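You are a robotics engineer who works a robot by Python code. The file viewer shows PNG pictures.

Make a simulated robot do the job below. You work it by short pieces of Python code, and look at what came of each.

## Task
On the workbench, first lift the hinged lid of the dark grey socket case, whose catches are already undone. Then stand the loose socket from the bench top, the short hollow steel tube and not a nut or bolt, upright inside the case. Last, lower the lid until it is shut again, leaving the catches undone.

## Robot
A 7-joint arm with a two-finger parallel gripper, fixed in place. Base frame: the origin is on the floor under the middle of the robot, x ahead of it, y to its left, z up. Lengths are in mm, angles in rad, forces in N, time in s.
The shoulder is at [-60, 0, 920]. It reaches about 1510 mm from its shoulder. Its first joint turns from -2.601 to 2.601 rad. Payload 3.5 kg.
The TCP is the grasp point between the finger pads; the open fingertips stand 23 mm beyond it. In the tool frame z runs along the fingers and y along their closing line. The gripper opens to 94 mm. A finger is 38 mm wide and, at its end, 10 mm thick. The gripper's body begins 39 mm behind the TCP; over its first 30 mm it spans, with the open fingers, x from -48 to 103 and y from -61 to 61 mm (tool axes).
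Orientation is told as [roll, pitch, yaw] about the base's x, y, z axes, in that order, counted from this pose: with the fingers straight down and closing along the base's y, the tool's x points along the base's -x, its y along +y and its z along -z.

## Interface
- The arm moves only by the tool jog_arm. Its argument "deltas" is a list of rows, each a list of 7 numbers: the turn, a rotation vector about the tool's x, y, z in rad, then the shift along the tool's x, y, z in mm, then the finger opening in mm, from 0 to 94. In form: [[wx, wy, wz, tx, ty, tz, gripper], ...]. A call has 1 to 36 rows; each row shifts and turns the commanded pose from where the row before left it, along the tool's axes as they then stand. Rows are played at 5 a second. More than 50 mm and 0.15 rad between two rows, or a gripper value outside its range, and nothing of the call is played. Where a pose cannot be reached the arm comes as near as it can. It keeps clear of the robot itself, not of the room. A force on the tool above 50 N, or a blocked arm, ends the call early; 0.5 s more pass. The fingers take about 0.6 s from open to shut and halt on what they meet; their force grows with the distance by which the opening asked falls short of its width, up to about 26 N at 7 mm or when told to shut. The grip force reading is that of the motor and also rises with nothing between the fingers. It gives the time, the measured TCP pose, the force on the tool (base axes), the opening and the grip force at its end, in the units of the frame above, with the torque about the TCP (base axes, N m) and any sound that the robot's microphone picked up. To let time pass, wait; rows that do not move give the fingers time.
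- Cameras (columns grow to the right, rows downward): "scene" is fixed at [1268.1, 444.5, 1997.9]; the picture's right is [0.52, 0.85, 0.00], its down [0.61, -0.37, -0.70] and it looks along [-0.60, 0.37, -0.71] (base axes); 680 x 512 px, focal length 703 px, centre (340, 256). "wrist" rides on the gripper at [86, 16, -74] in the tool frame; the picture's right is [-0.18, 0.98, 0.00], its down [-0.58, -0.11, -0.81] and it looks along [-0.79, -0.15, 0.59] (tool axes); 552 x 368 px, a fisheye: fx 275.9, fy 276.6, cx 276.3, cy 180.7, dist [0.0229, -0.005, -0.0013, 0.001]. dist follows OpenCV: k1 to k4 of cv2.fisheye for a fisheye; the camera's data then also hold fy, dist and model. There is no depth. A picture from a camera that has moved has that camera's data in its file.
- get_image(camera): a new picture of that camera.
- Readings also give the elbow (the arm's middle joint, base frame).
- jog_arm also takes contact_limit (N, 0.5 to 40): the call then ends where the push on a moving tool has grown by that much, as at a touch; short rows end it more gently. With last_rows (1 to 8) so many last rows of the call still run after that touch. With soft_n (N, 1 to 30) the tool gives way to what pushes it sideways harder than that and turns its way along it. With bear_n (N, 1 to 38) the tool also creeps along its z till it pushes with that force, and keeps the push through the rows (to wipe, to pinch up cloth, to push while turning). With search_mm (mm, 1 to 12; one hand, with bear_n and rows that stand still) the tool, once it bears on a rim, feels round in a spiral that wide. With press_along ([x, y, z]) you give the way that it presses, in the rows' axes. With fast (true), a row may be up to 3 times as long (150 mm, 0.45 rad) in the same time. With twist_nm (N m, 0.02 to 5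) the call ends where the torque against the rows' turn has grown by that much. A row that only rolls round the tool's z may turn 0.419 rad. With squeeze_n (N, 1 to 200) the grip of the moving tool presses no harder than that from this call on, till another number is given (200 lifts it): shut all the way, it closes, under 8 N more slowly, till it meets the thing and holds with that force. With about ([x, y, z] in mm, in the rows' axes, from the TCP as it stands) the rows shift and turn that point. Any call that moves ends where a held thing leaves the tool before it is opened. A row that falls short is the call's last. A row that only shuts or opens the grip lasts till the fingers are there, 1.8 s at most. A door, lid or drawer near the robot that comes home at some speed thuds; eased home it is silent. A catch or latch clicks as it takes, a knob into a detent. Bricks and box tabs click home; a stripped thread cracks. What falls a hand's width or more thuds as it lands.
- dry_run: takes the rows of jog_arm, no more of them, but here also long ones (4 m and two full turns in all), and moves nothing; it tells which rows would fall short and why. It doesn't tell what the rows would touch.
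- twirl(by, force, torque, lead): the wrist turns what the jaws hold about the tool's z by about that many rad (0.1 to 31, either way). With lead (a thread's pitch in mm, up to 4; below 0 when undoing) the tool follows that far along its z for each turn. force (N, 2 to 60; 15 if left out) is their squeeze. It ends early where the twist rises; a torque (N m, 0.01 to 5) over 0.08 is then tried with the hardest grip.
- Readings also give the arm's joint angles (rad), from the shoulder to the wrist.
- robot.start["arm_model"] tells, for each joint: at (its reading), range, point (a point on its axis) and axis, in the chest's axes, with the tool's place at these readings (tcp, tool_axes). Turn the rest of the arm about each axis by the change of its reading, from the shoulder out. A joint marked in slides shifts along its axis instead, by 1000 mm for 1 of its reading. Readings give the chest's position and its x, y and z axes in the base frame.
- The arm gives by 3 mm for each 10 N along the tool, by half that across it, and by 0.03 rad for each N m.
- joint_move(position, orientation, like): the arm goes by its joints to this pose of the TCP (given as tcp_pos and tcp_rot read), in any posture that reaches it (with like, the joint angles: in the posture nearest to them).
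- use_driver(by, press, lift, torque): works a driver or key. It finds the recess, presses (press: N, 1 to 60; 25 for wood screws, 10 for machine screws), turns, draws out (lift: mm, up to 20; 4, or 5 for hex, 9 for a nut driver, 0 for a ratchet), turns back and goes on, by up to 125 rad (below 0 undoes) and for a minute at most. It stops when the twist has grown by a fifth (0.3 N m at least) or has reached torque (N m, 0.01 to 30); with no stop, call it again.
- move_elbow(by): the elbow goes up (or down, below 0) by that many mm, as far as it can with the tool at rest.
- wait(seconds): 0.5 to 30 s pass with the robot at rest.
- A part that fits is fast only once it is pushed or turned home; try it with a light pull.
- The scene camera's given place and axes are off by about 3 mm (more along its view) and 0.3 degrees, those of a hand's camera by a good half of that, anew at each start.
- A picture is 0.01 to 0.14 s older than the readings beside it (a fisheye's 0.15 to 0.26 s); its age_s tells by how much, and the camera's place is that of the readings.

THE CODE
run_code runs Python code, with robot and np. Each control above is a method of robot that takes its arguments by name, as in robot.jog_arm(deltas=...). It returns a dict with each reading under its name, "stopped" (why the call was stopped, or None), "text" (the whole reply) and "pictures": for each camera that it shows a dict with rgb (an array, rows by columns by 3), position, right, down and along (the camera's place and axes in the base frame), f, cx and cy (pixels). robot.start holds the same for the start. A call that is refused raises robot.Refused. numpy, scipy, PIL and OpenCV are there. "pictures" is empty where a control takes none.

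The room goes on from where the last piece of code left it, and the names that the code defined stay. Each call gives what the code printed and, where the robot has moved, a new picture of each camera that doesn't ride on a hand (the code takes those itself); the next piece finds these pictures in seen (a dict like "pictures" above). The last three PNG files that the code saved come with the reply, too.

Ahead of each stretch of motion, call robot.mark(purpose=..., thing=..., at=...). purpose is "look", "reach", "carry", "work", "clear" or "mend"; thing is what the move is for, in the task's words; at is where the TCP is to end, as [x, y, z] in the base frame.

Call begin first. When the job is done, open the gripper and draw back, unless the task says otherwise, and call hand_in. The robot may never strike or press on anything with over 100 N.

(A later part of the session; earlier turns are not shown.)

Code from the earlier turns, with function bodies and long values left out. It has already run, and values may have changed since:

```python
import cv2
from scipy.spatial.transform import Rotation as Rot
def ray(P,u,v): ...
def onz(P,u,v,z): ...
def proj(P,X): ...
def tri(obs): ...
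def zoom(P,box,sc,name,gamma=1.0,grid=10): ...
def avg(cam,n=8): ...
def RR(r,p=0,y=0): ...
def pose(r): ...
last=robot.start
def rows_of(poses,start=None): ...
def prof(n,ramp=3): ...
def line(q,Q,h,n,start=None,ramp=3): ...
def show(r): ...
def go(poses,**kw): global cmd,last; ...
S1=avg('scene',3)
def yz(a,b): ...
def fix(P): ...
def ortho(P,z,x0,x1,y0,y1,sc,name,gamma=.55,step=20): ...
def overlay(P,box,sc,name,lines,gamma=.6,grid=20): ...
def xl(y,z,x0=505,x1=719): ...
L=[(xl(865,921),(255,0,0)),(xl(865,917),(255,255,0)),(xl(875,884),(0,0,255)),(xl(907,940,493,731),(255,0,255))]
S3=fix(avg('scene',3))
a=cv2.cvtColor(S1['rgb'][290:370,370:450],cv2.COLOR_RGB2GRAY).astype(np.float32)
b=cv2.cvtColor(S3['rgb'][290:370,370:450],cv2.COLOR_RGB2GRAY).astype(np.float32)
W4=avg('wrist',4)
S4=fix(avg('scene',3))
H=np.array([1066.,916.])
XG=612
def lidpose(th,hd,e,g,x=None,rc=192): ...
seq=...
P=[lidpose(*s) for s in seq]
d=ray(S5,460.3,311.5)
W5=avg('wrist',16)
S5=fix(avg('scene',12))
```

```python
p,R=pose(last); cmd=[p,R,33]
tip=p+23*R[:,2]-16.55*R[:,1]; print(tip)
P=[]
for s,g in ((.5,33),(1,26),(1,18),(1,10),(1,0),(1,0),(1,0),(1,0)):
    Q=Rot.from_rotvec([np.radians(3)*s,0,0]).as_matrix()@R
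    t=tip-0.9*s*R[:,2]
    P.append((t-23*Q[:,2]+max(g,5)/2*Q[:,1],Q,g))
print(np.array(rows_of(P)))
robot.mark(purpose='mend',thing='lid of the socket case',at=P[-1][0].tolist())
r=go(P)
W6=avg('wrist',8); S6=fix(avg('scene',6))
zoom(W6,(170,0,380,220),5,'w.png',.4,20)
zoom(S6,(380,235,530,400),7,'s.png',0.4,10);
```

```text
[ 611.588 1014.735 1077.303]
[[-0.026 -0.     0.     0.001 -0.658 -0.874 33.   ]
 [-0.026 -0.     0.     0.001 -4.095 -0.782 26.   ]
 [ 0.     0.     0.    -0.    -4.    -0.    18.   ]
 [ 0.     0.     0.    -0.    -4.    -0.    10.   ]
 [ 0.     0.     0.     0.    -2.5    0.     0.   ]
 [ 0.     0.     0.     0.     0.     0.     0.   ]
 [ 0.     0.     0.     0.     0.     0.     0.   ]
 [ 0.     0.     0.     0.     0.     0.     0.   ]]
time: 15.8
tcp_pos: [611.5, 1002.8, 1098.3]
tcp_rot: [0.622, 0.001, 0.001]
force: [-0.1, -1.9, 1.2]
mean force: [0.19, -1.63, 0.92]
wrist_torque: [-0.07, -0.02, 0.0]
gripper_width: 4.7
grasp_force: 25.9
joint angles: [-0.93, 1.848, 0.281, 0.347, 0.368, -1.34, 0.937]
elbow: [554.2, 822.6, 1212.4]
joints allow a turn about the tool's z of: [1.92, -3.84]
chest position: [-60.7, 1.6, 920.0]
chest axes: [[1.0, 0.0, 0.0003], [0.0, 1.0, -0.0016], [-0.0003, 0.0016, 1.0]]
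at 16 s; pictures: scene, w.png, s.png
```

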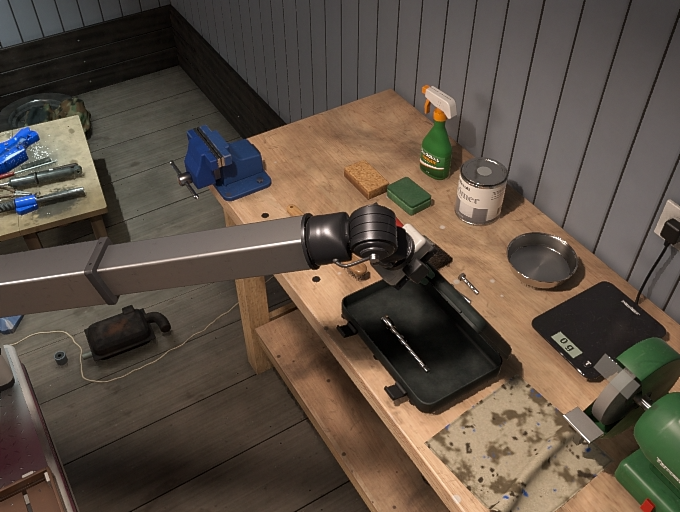

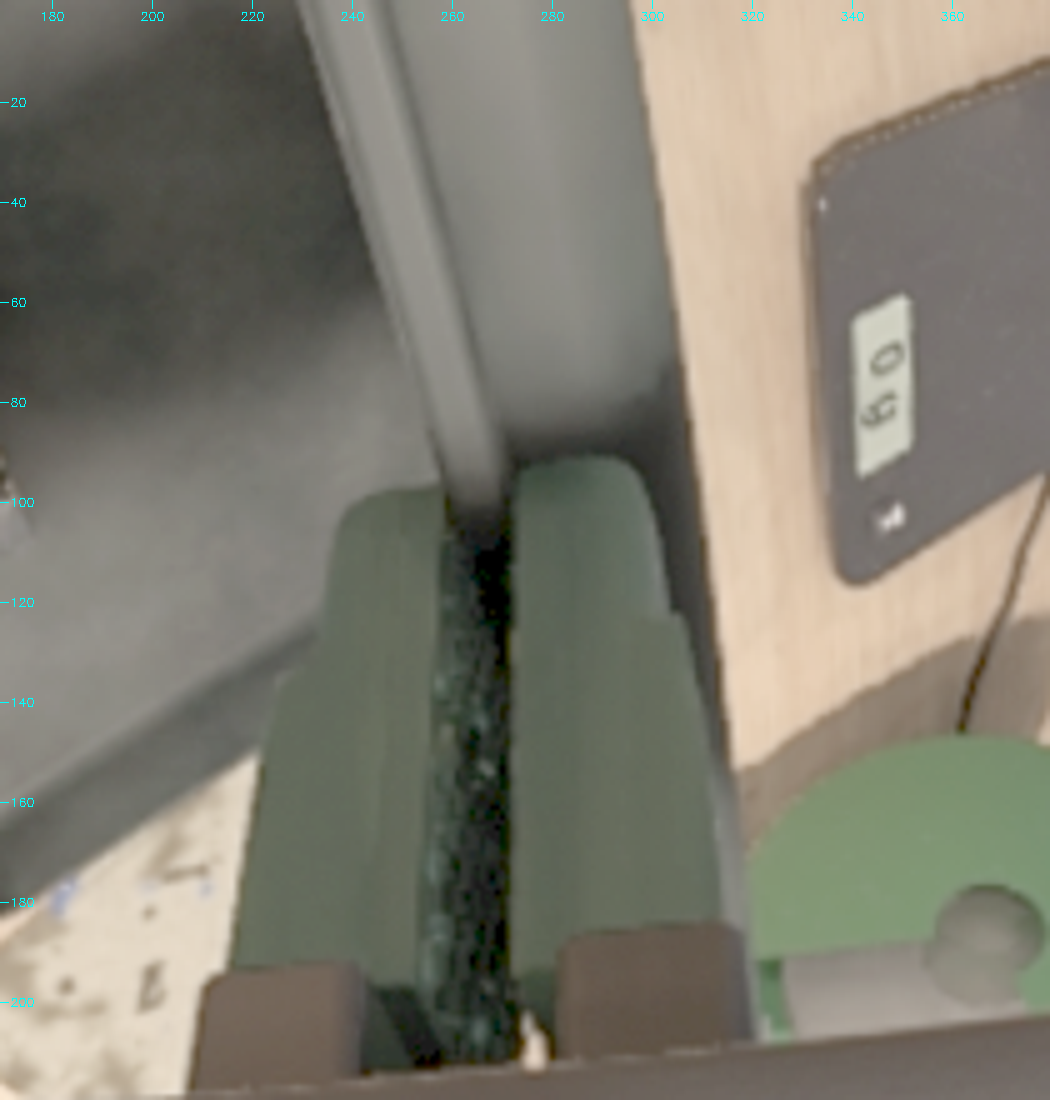

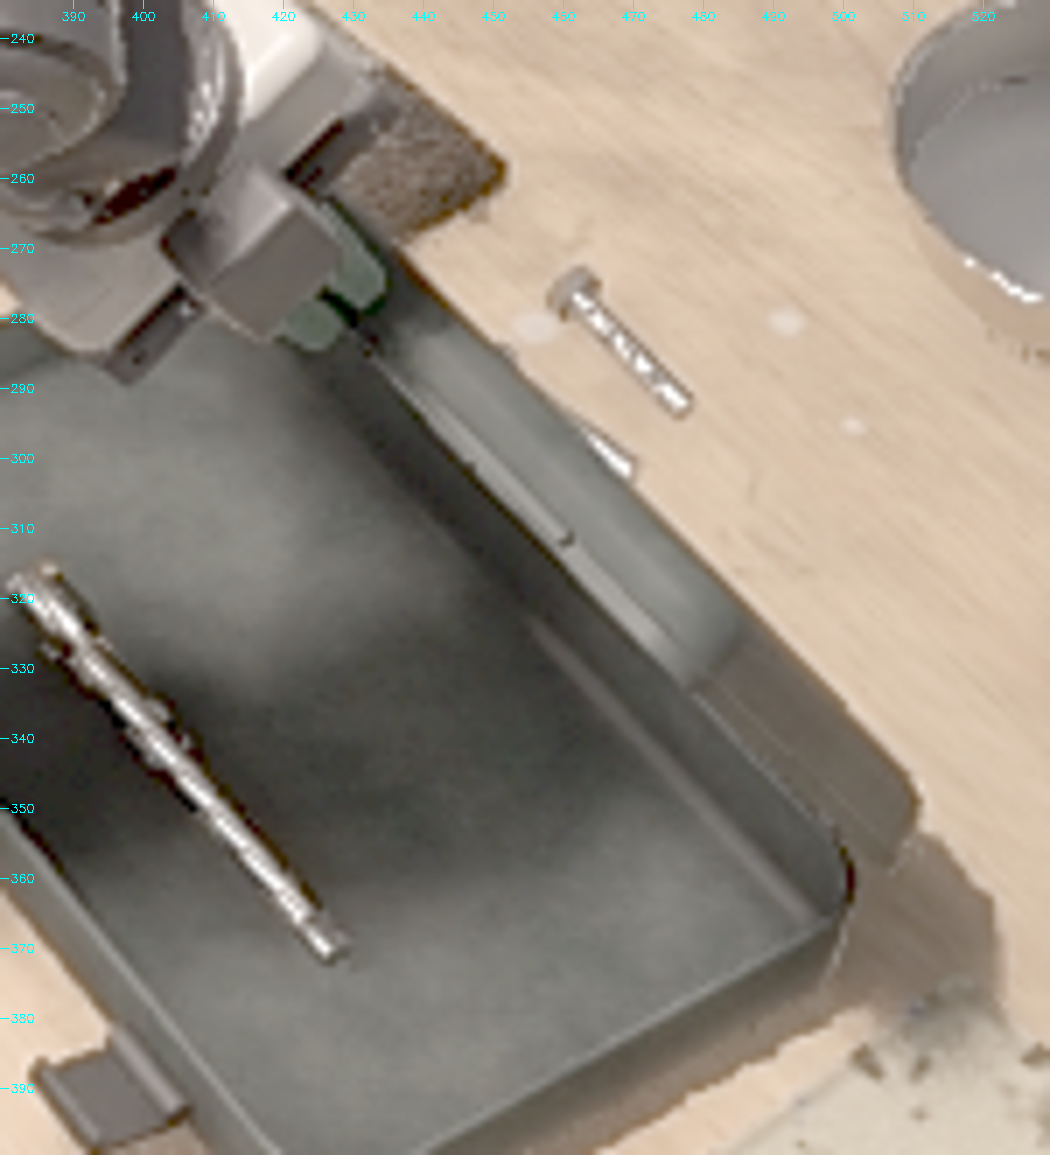

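```python
p,R=pose(last); cmd=[p,R,0]
tip=p+20*R[:,2]; print(tip)
P=[]
for s in prof(12,3):
    Q=Rot.from_rotvec([-np.radians(2.5)*s,0,0]).as_matrix()@R
    P.append((tip+[0,-53*s,0]-20*Q[:,2],Q,0))
robot.mark(purpose='mend',thing='socket case',at=P[-1][0].tolist())
r=go(P,contact_limit=12)
W7=avg('wrist',8); S7=fix(avg('scene',6))
zoom(W7,(0,0,552,260),3,'w.png',.5,20)
zoom(S7,(290,220,530,440),5,'s.png',0.5,20);
ortho(S7,916,400,820,820,1180,3,'o1.png')
```

```text
[ 611.472 1014.453 1082.046]
time: 18.9
tcp_pos: [612.8, 949.7, 1095.7]
tcp_rot: [0.588, 0.0, 0.001]
force: [-0.6, 1.5, 0.6]
wrist_torque: [-0.03, 0.07, 0.0]
gripper_width: 4.7
grasp_force: 25.5
joint angles: [-0.902, 1.859, 0.264, 0.328, 0.36, -1.388, 0.922]
elbow: [553.1, 779.2, 1214.4]
joints allow a turn about the tool's z of: [2.094, -3.84]
chest position: [-61.4, 1.3, 917.8]
chest axes: [[1.0, 0.0, 0.0003], [0.0, 1.0, -0.0018], [-0.0003, 0.0018, 1.0]]
at 19 s; pictures: scene, w.png, s.png, o1.png
```

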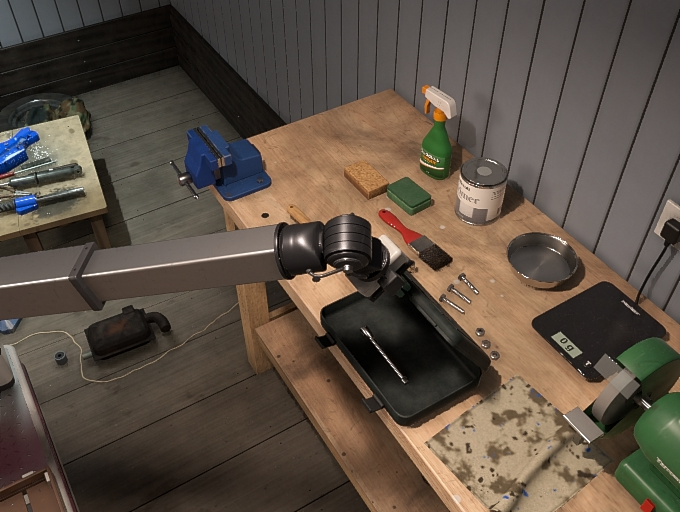

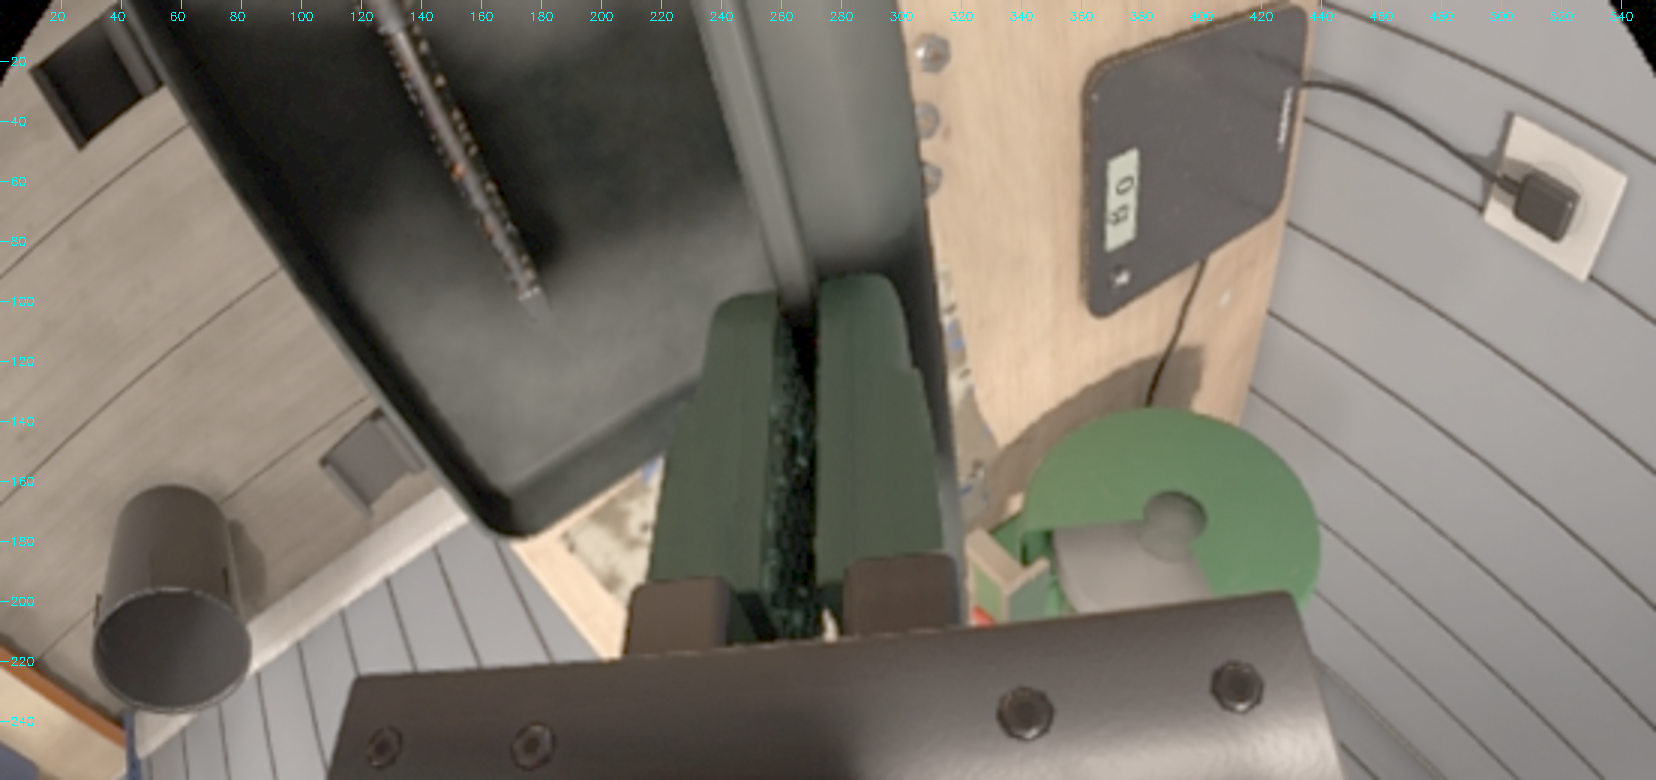

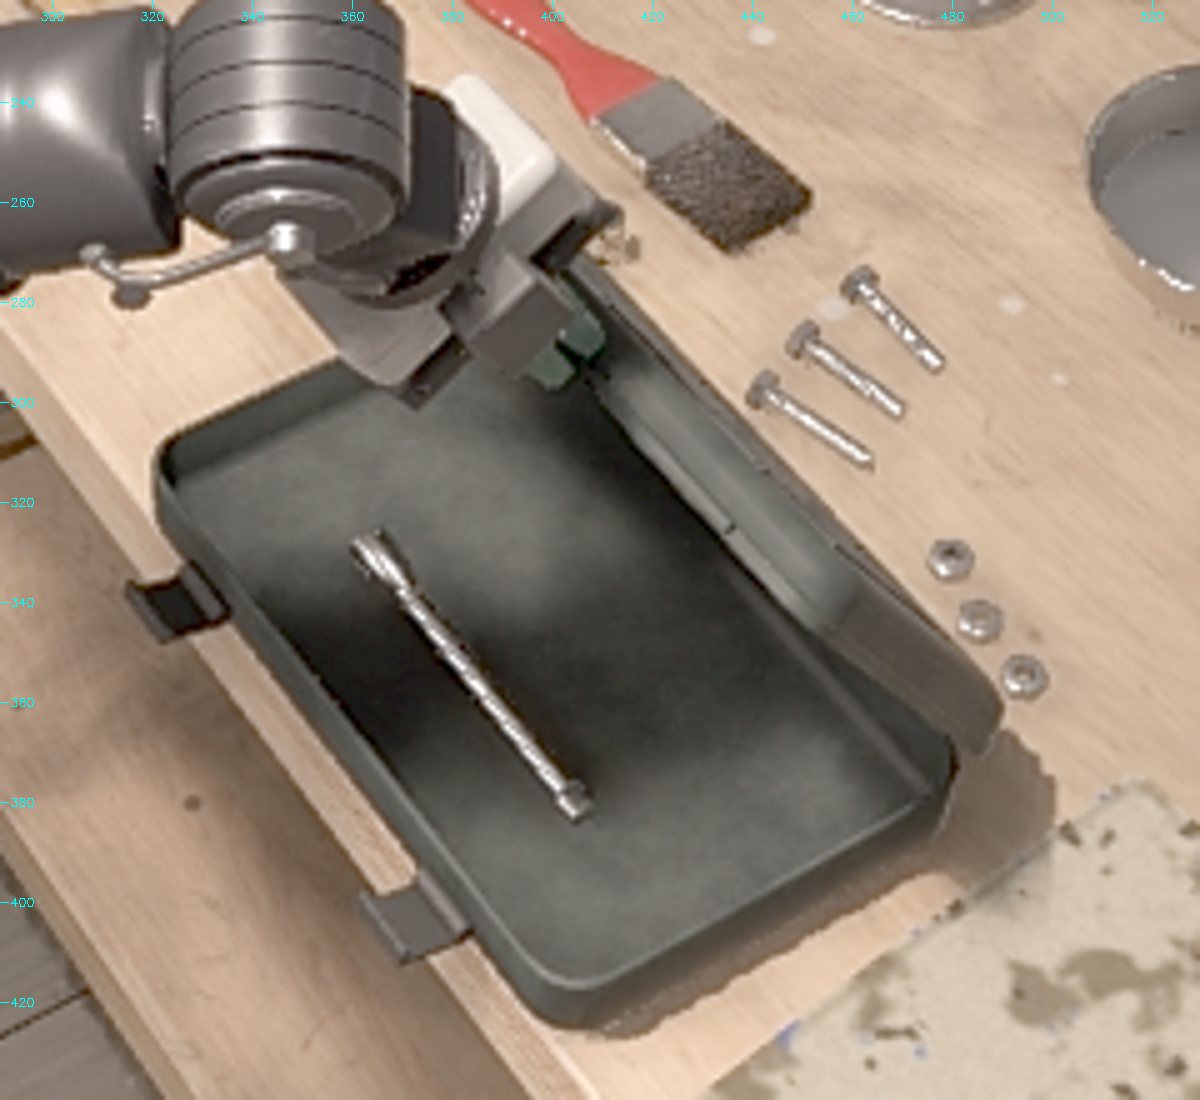

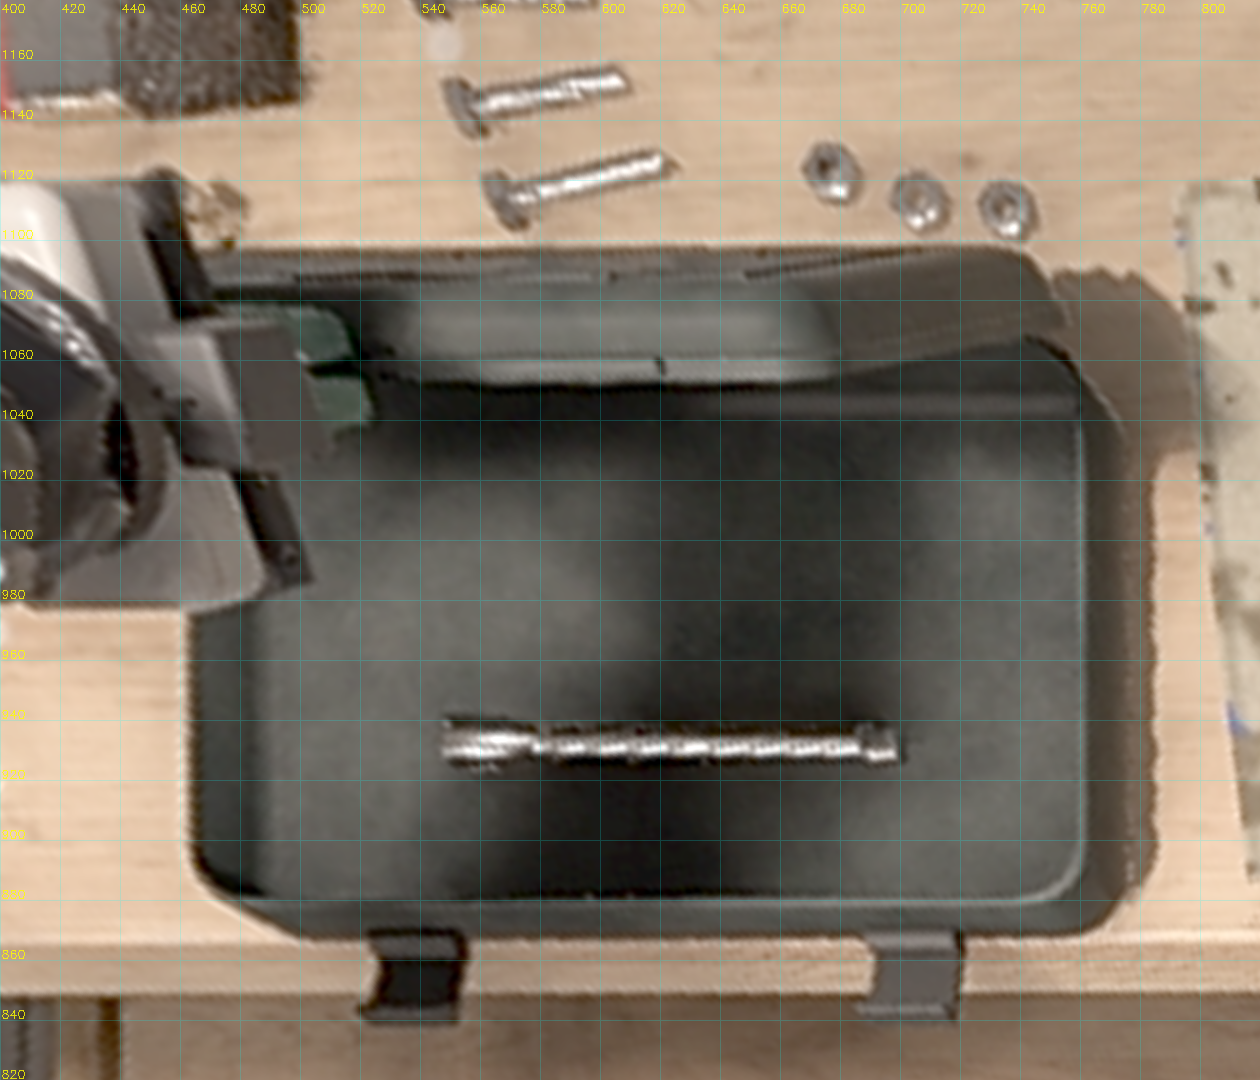

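```python
def F(n=12):
    rs=[robot.get_image(camera='wrist') for _ in range(n)]
    if 'force' not in rs[0]: return None
    f=np.array([x['force'] for x in rs]);t=np.array([x['wrist_torque'] for x in rs]); print('F',f.mean(0),f.std(0),'T',t.mean(0),rs[-1]['tcp_pos'],rs[-1]['time'])
F()
H=np.array([1069.5,916.])
def swing(d,start=None):
    p,R,g=start or cmd; M=Rot.from_rotvec([-np.radians(d),0,0]).as_matrix(); h=np.array([p[0],*H])
    return (h+M@(p-h),M@R,g)
print(cmd[0])
P=[swing(33.5*s) for s in prof(12,2)]
print(robot.dry_run(deltas=rows_of(P))['text'])
robot.mark(purpose='work',thing='lid of the socket case',at=P[-1][0].tolist())
r=go(P,contact_limit=7)
F()
W8=avg('wrist',8); S8=fix(avg('scene',6))
zoom(W8,(0,0,552,260),3,'w.png',.5,20)
zoom(S8,(290,200,530,440),5,'s.png',0.5,20);
ortho(S8,916,400,820,820,1180,3,'o1.png')
```

```text
[ 611.5    950.52  1098.793]
every row is in reach
time: 24.6
tcp_pos: [612.4, 1070.9, 1133.0]
tcp_rot: [0.001, 0.0, -0.002]
force: [-1.0, -0.3, -3.6]
wrist_torque: [0.03, -0.29, -0.09]
gripper_width: 4.7
grasp_force: 26.1
joint angles: [-1.009, 1.869, 0.374, 0.408, 0.002, -1.868, 1.012]
elbow: [562.5, 986.5, 1282.0]
joints allow a turn about the tool's z of: [1.92, -4.014]
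chest position: [-61.4, 1.6, 917.8]
chest axes: [[1.0, 0.0, 0.0002], [0.0, 1.0, -0.0022], [-0.0002, 0.0022, 1.0]]
at 25 s; pictures: scene, w.png, s.png, o1.png
```

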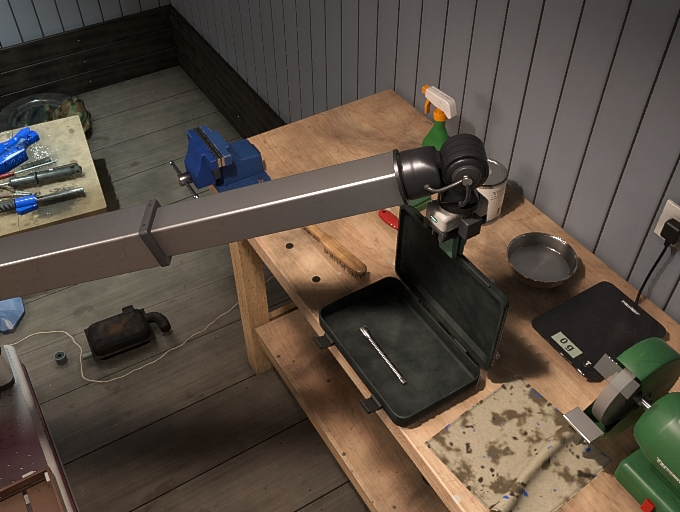

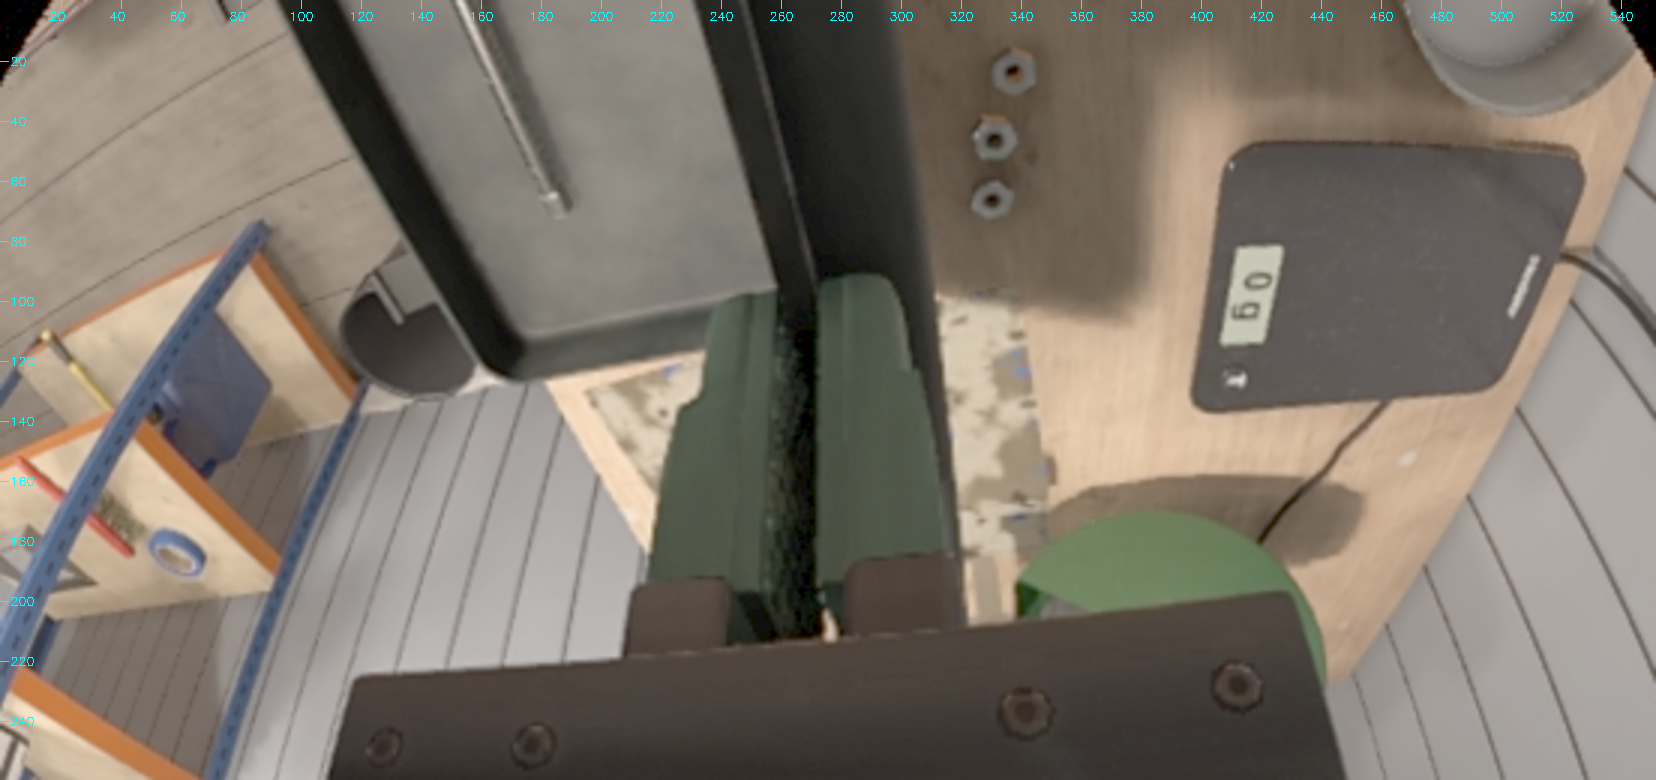

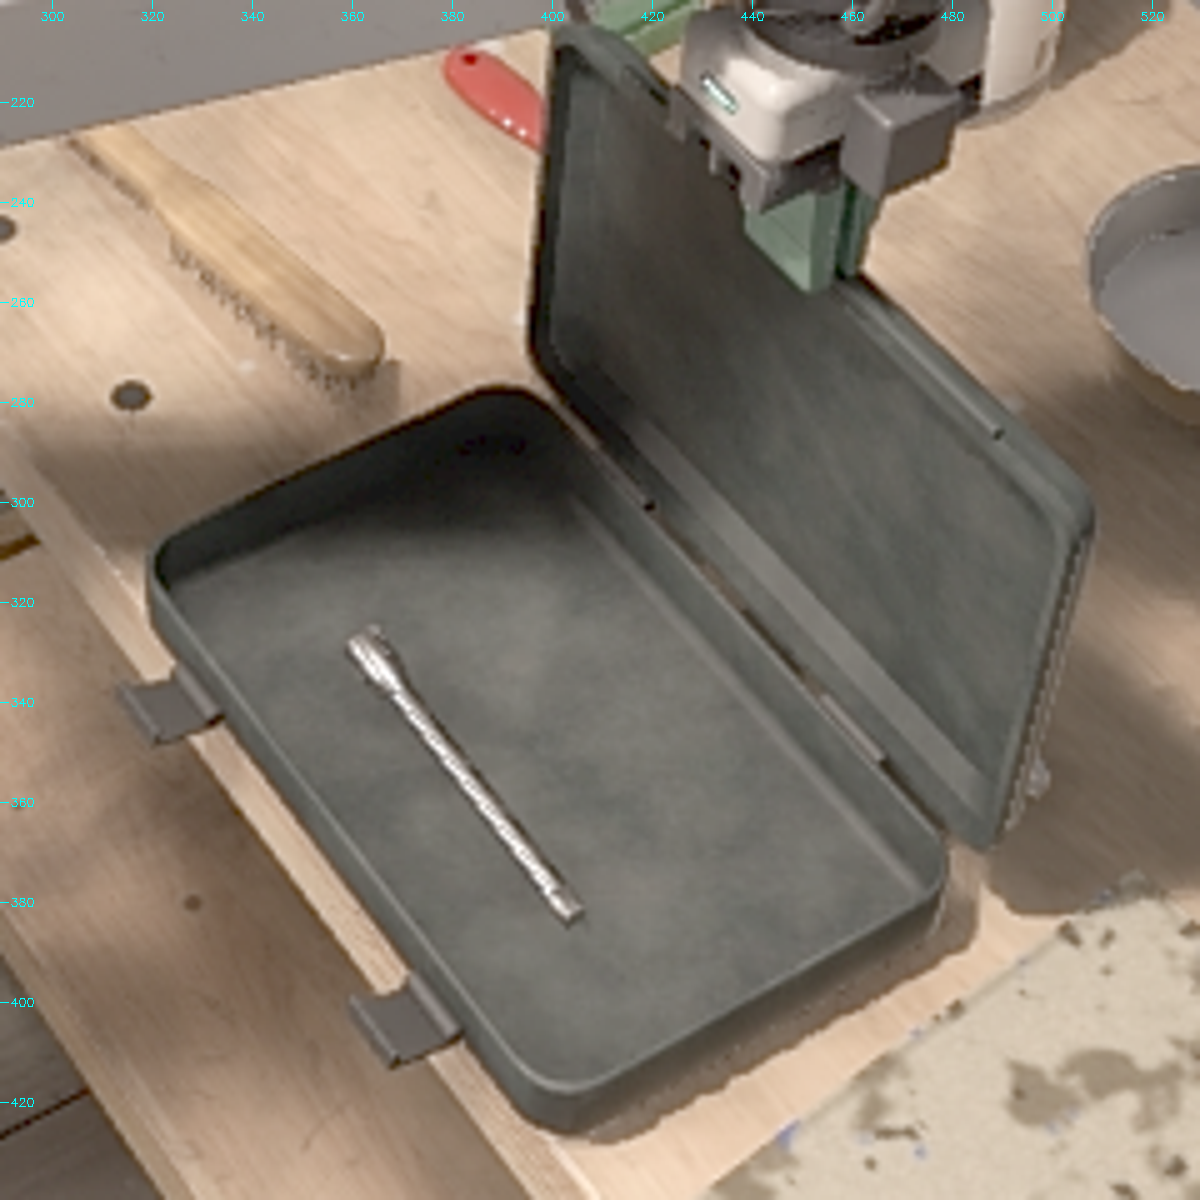

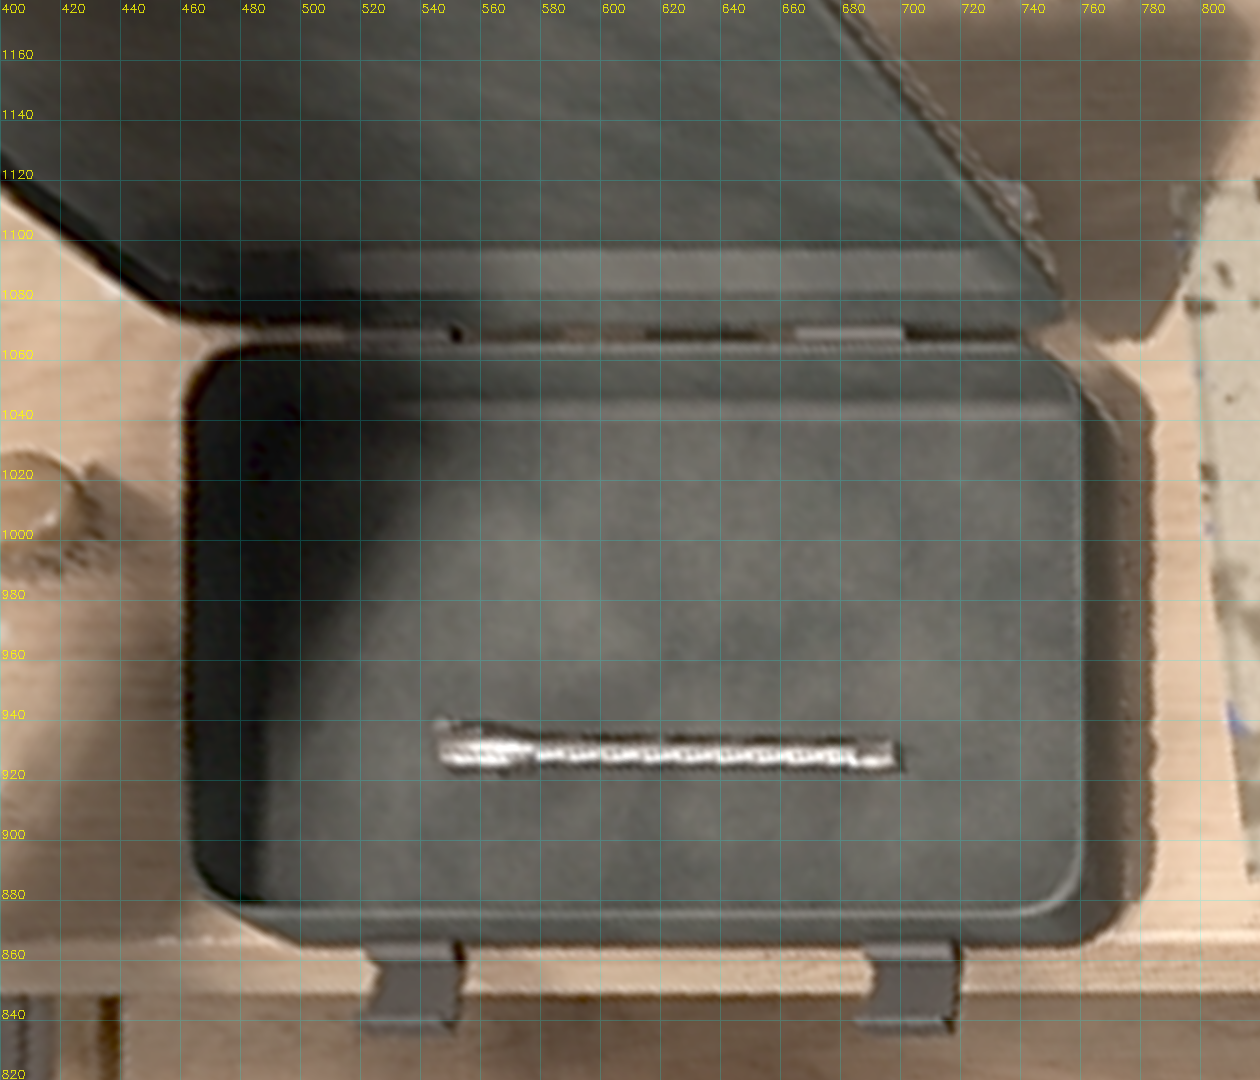

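```python
p,R,g=cmd
P=[(p+[0,0,-1.8],R,0),(p+[0,0,-1.8],R,0)]+[(p+[0,0,-1.8],R,16)]*5
robot.mark(purpose='work',thing='lid of the socket case',at=P[-1][0].tolist())
r=go(P)
W9=avg('wrist',8); S9=fix(avg('scene',6))
zoom(W9,(150,0,400,220),5,'w.png',.4,20)
ortho(S9,916,400,820,820,1180,3,'o1.png')
```

```text
time: 26.3
tcp_pos: [611.1, 1070.8, 1132.8]
tcp_rot: [0.001, -0.002, 0.0]
force: [-0.1, 0.5, 0.1]
mean force: [0.08, 0.18, -0.32]
wrist_torque: [0.0, 0.01, -0.01]
gripper_width: 15.7
grasp_force: 0.1
joint angles: [-1.009, 1.868, 0.372, 0.407, 0.002, -1.864, 1.011]
elbow: [558.6, 987.4, 1279.5]
joints allow a turn about the tool's z of: [1.92, -4.014]
chest position: [-61.5, 1.4, 917.8]
chest axes: [[1.0, 0.0, 0.0003], [0.0, 1.0, -0.002], [-0.0003, 0.002, 1.0]]
at 26 s; pictures: scene, w.png, o1.png
```

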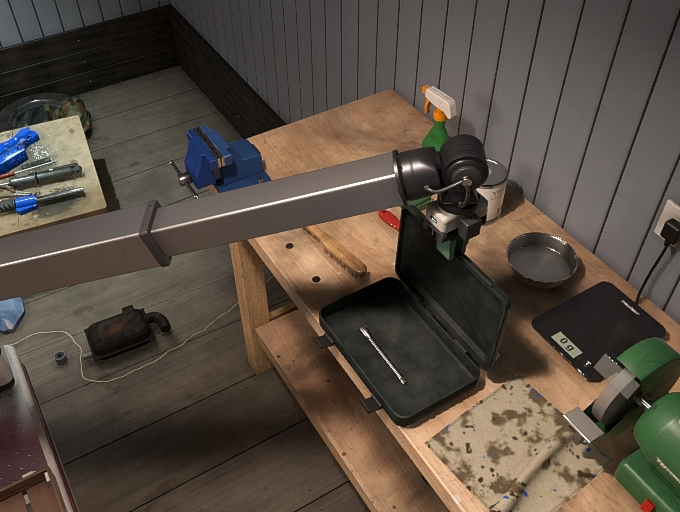

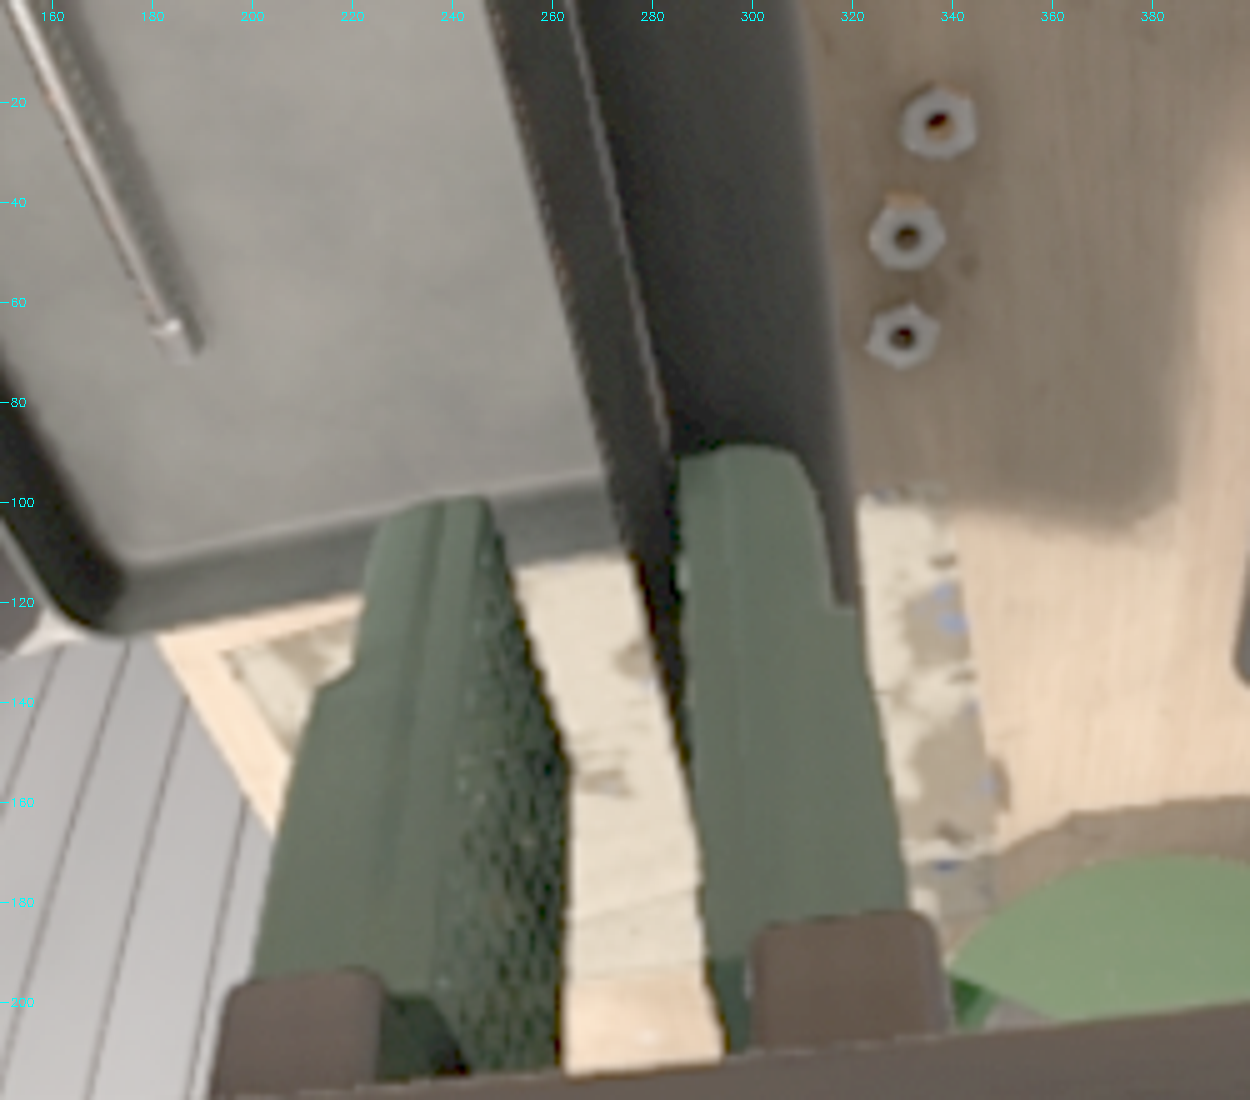

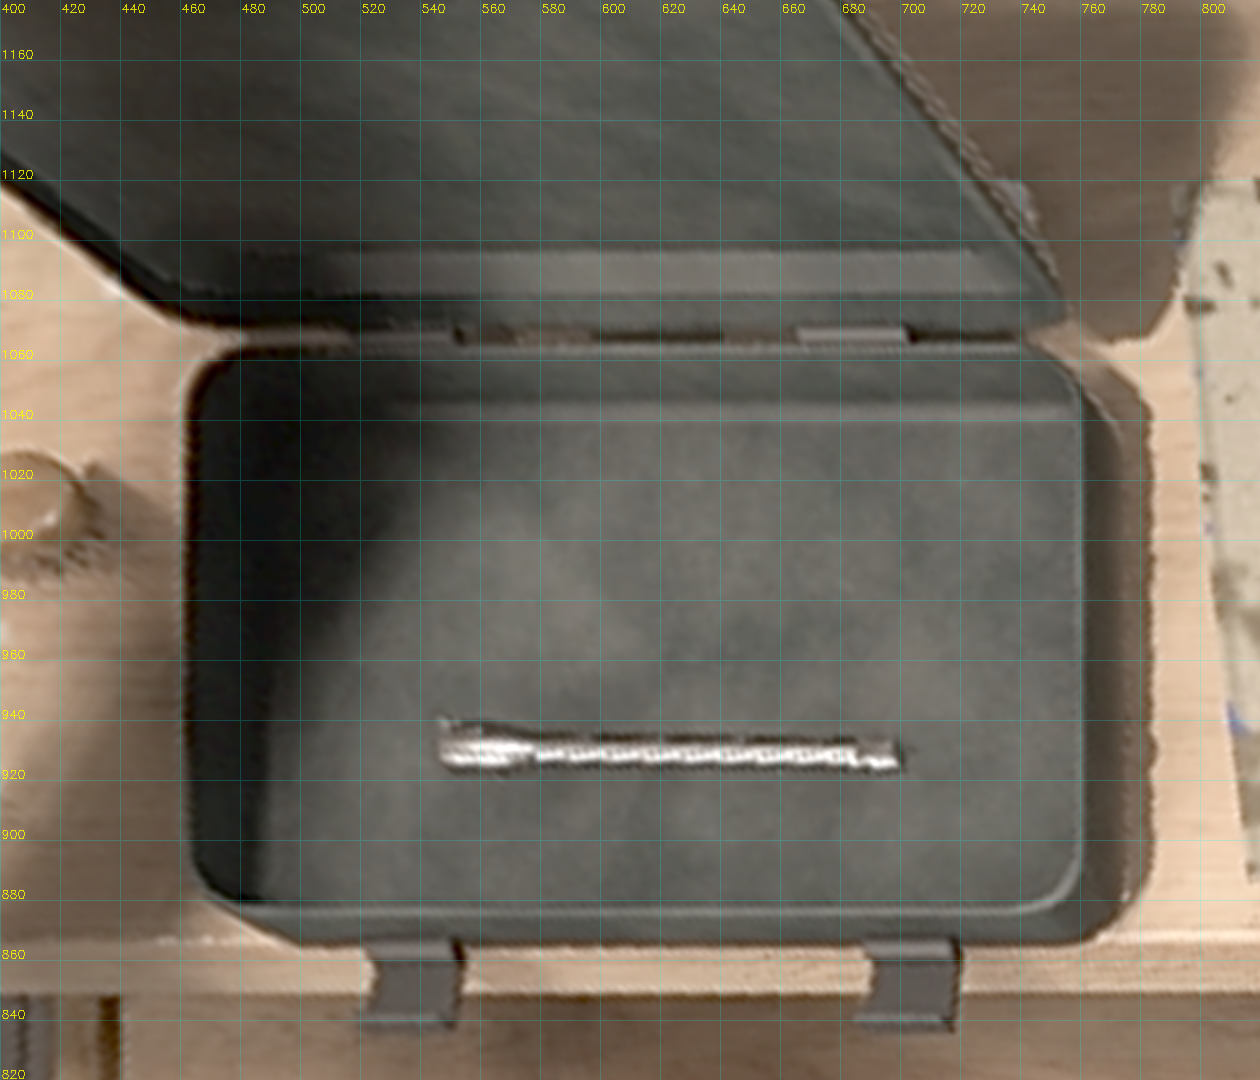

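```python
H=np.array([1068.,916.])
def rearpose(a,hd,g,r=194.3,x=611.5):
    t=np.radians(a);R=RR(np.pi/2-np.radians(hd)); T=np.array([x,H[0]-r*np.cos(t),H[1]+r*np.sin(t)])
    return (T-23*R[:,2]-g/2*R[:,1],R,g)
cmd=[np.array([611.5,1070.8,1132.8]),RR(0),16]
P=[rearpose(93.2+11*s,90-3*s,16+32*s) for s in np.arange(1,9)/8]
print(np.array(rows_of(P)));print(robot.dry_run(deltas=rows_of(P))['text'])
robot.mark(purpose='work',thing='lid of the socket case',at=P[-1][0].tolist())
r=go(P)
W10=avg('wrist',8); S10=fix(avg('scene',6))
zoom(W10,(150,0,400,220),5,'w.png',.4,20);
```

```text
[[-0.007  0.     0.     0.     2.548  0.185 20.   ]
 [-0.007  0.     0.     0.     2.49   0.537 24.   ]
 [-0.007  0.     0.     0.     2.474  0.692 28.   ]
 [-0.007  0.     0.     0.     2.453  0.846 32.   ]
 [-0.007  0.     0.     0.     2.429  0.999 36.   ]
 [-0.007  0.     0.     0.     2.4    1.152 40.   ]
 [-0.007  0.     0.     0.     2.366  1.303 44.   ]
 [-0.007  0.     0.     0.     2.329  1.454 48.   ]]
every row is in reach
time: 28.2
tcp_pos: [611.2, 1090.9, 1125.1]
tcp_rot: [0.054, 0.0, 0.001]
force: [0.5, -0.1, -1.2]
wrist_torque: [0.02, 0.0, -0.01]
gripper_width: 47.9
grasp_force: 0.6
joint angles: [-1.014, 1.861, 0.379, 0.408, 0.031, -1.815, 1.021]
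elbow: [560.8, 997.8, 1270.3]
joints allow a turn about the tool's z of: [1.92, -4.014]
chest position: [-61.5, 1.5, 917.8]
chest axes: [[1.0, 0.0, 0.0003], [0.0, 1.0, -0.002], [-0.0003, 0.002, 1.0]]
at 28 s; pictures: scene, w.png
```

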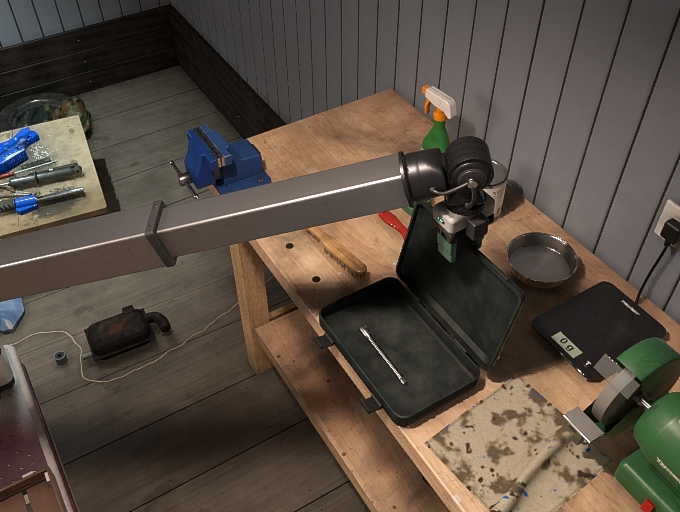

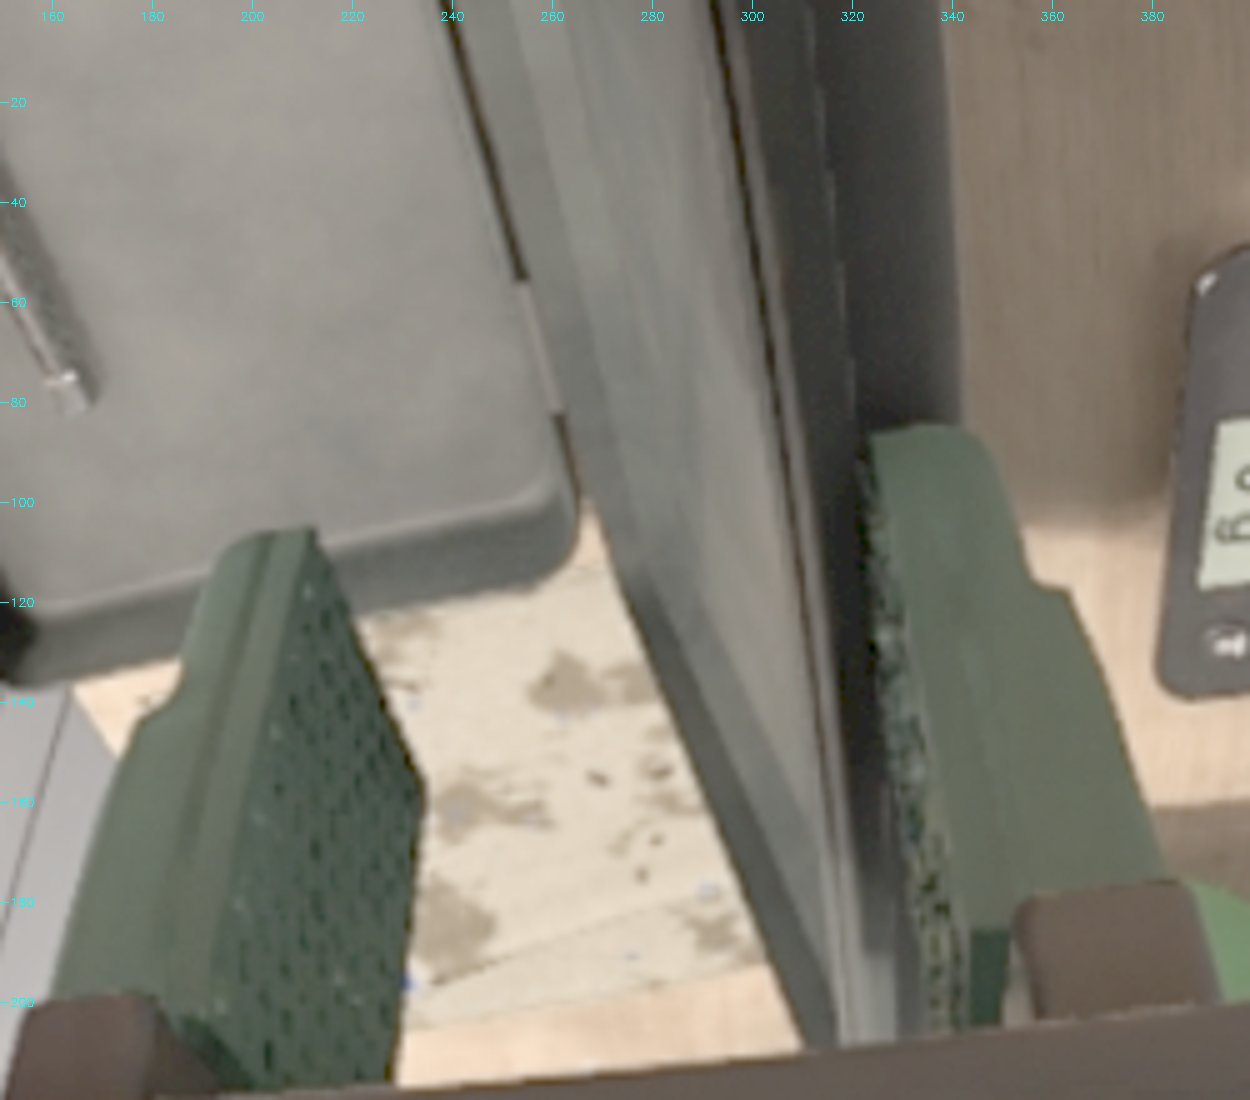

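```python
P=[rearpose(104.2+11*s,87-4*s,48+32*s) for s in np.arange(1,9)/8]
print(robot.dry_run(deltas=rows_of(P))['text'])
robot.mark(purpose='work',thing='lid of the socket case',at=P[-1][0].tolist())
r=go(P)
W11=avg('wrist',8); S11=fix(avg('scene',6))
zoom(W11,(150,0,450,220),4,'w.png',.4,20);
zoom(S11,(300,170,560,440),5,'s.png',0.5,20);
```

```text
every row is in reach
time: 30.3
tcp_pos: [612.2, 1108.0, 1107.6]
tcp_rot: [0.119, 0.003, 0.001]
force: [0.5, -0.6, -0.5]
wrist_torque: [0.01, 0.03, -0.01]
gripper_width: 79.6
grasp_force: 0.0
joint angles: [-1.016, 1.847, 0.38, 0.407, 0.068, -1.744, 1.031]
elbow: [564.2, 1001.1, 1255.8]
joints allow a turn about the tool's z of: [1.92, -4.014]
chest position: [-61.5, 1.4, 917.8]
chest axes: [[1.0, 0.0, 0.0003], [0.0, 1.0, -0.002], [-0.0003, 0.002, 1.0]]
at 30 s; pictures: scene, w.png, s.png
```

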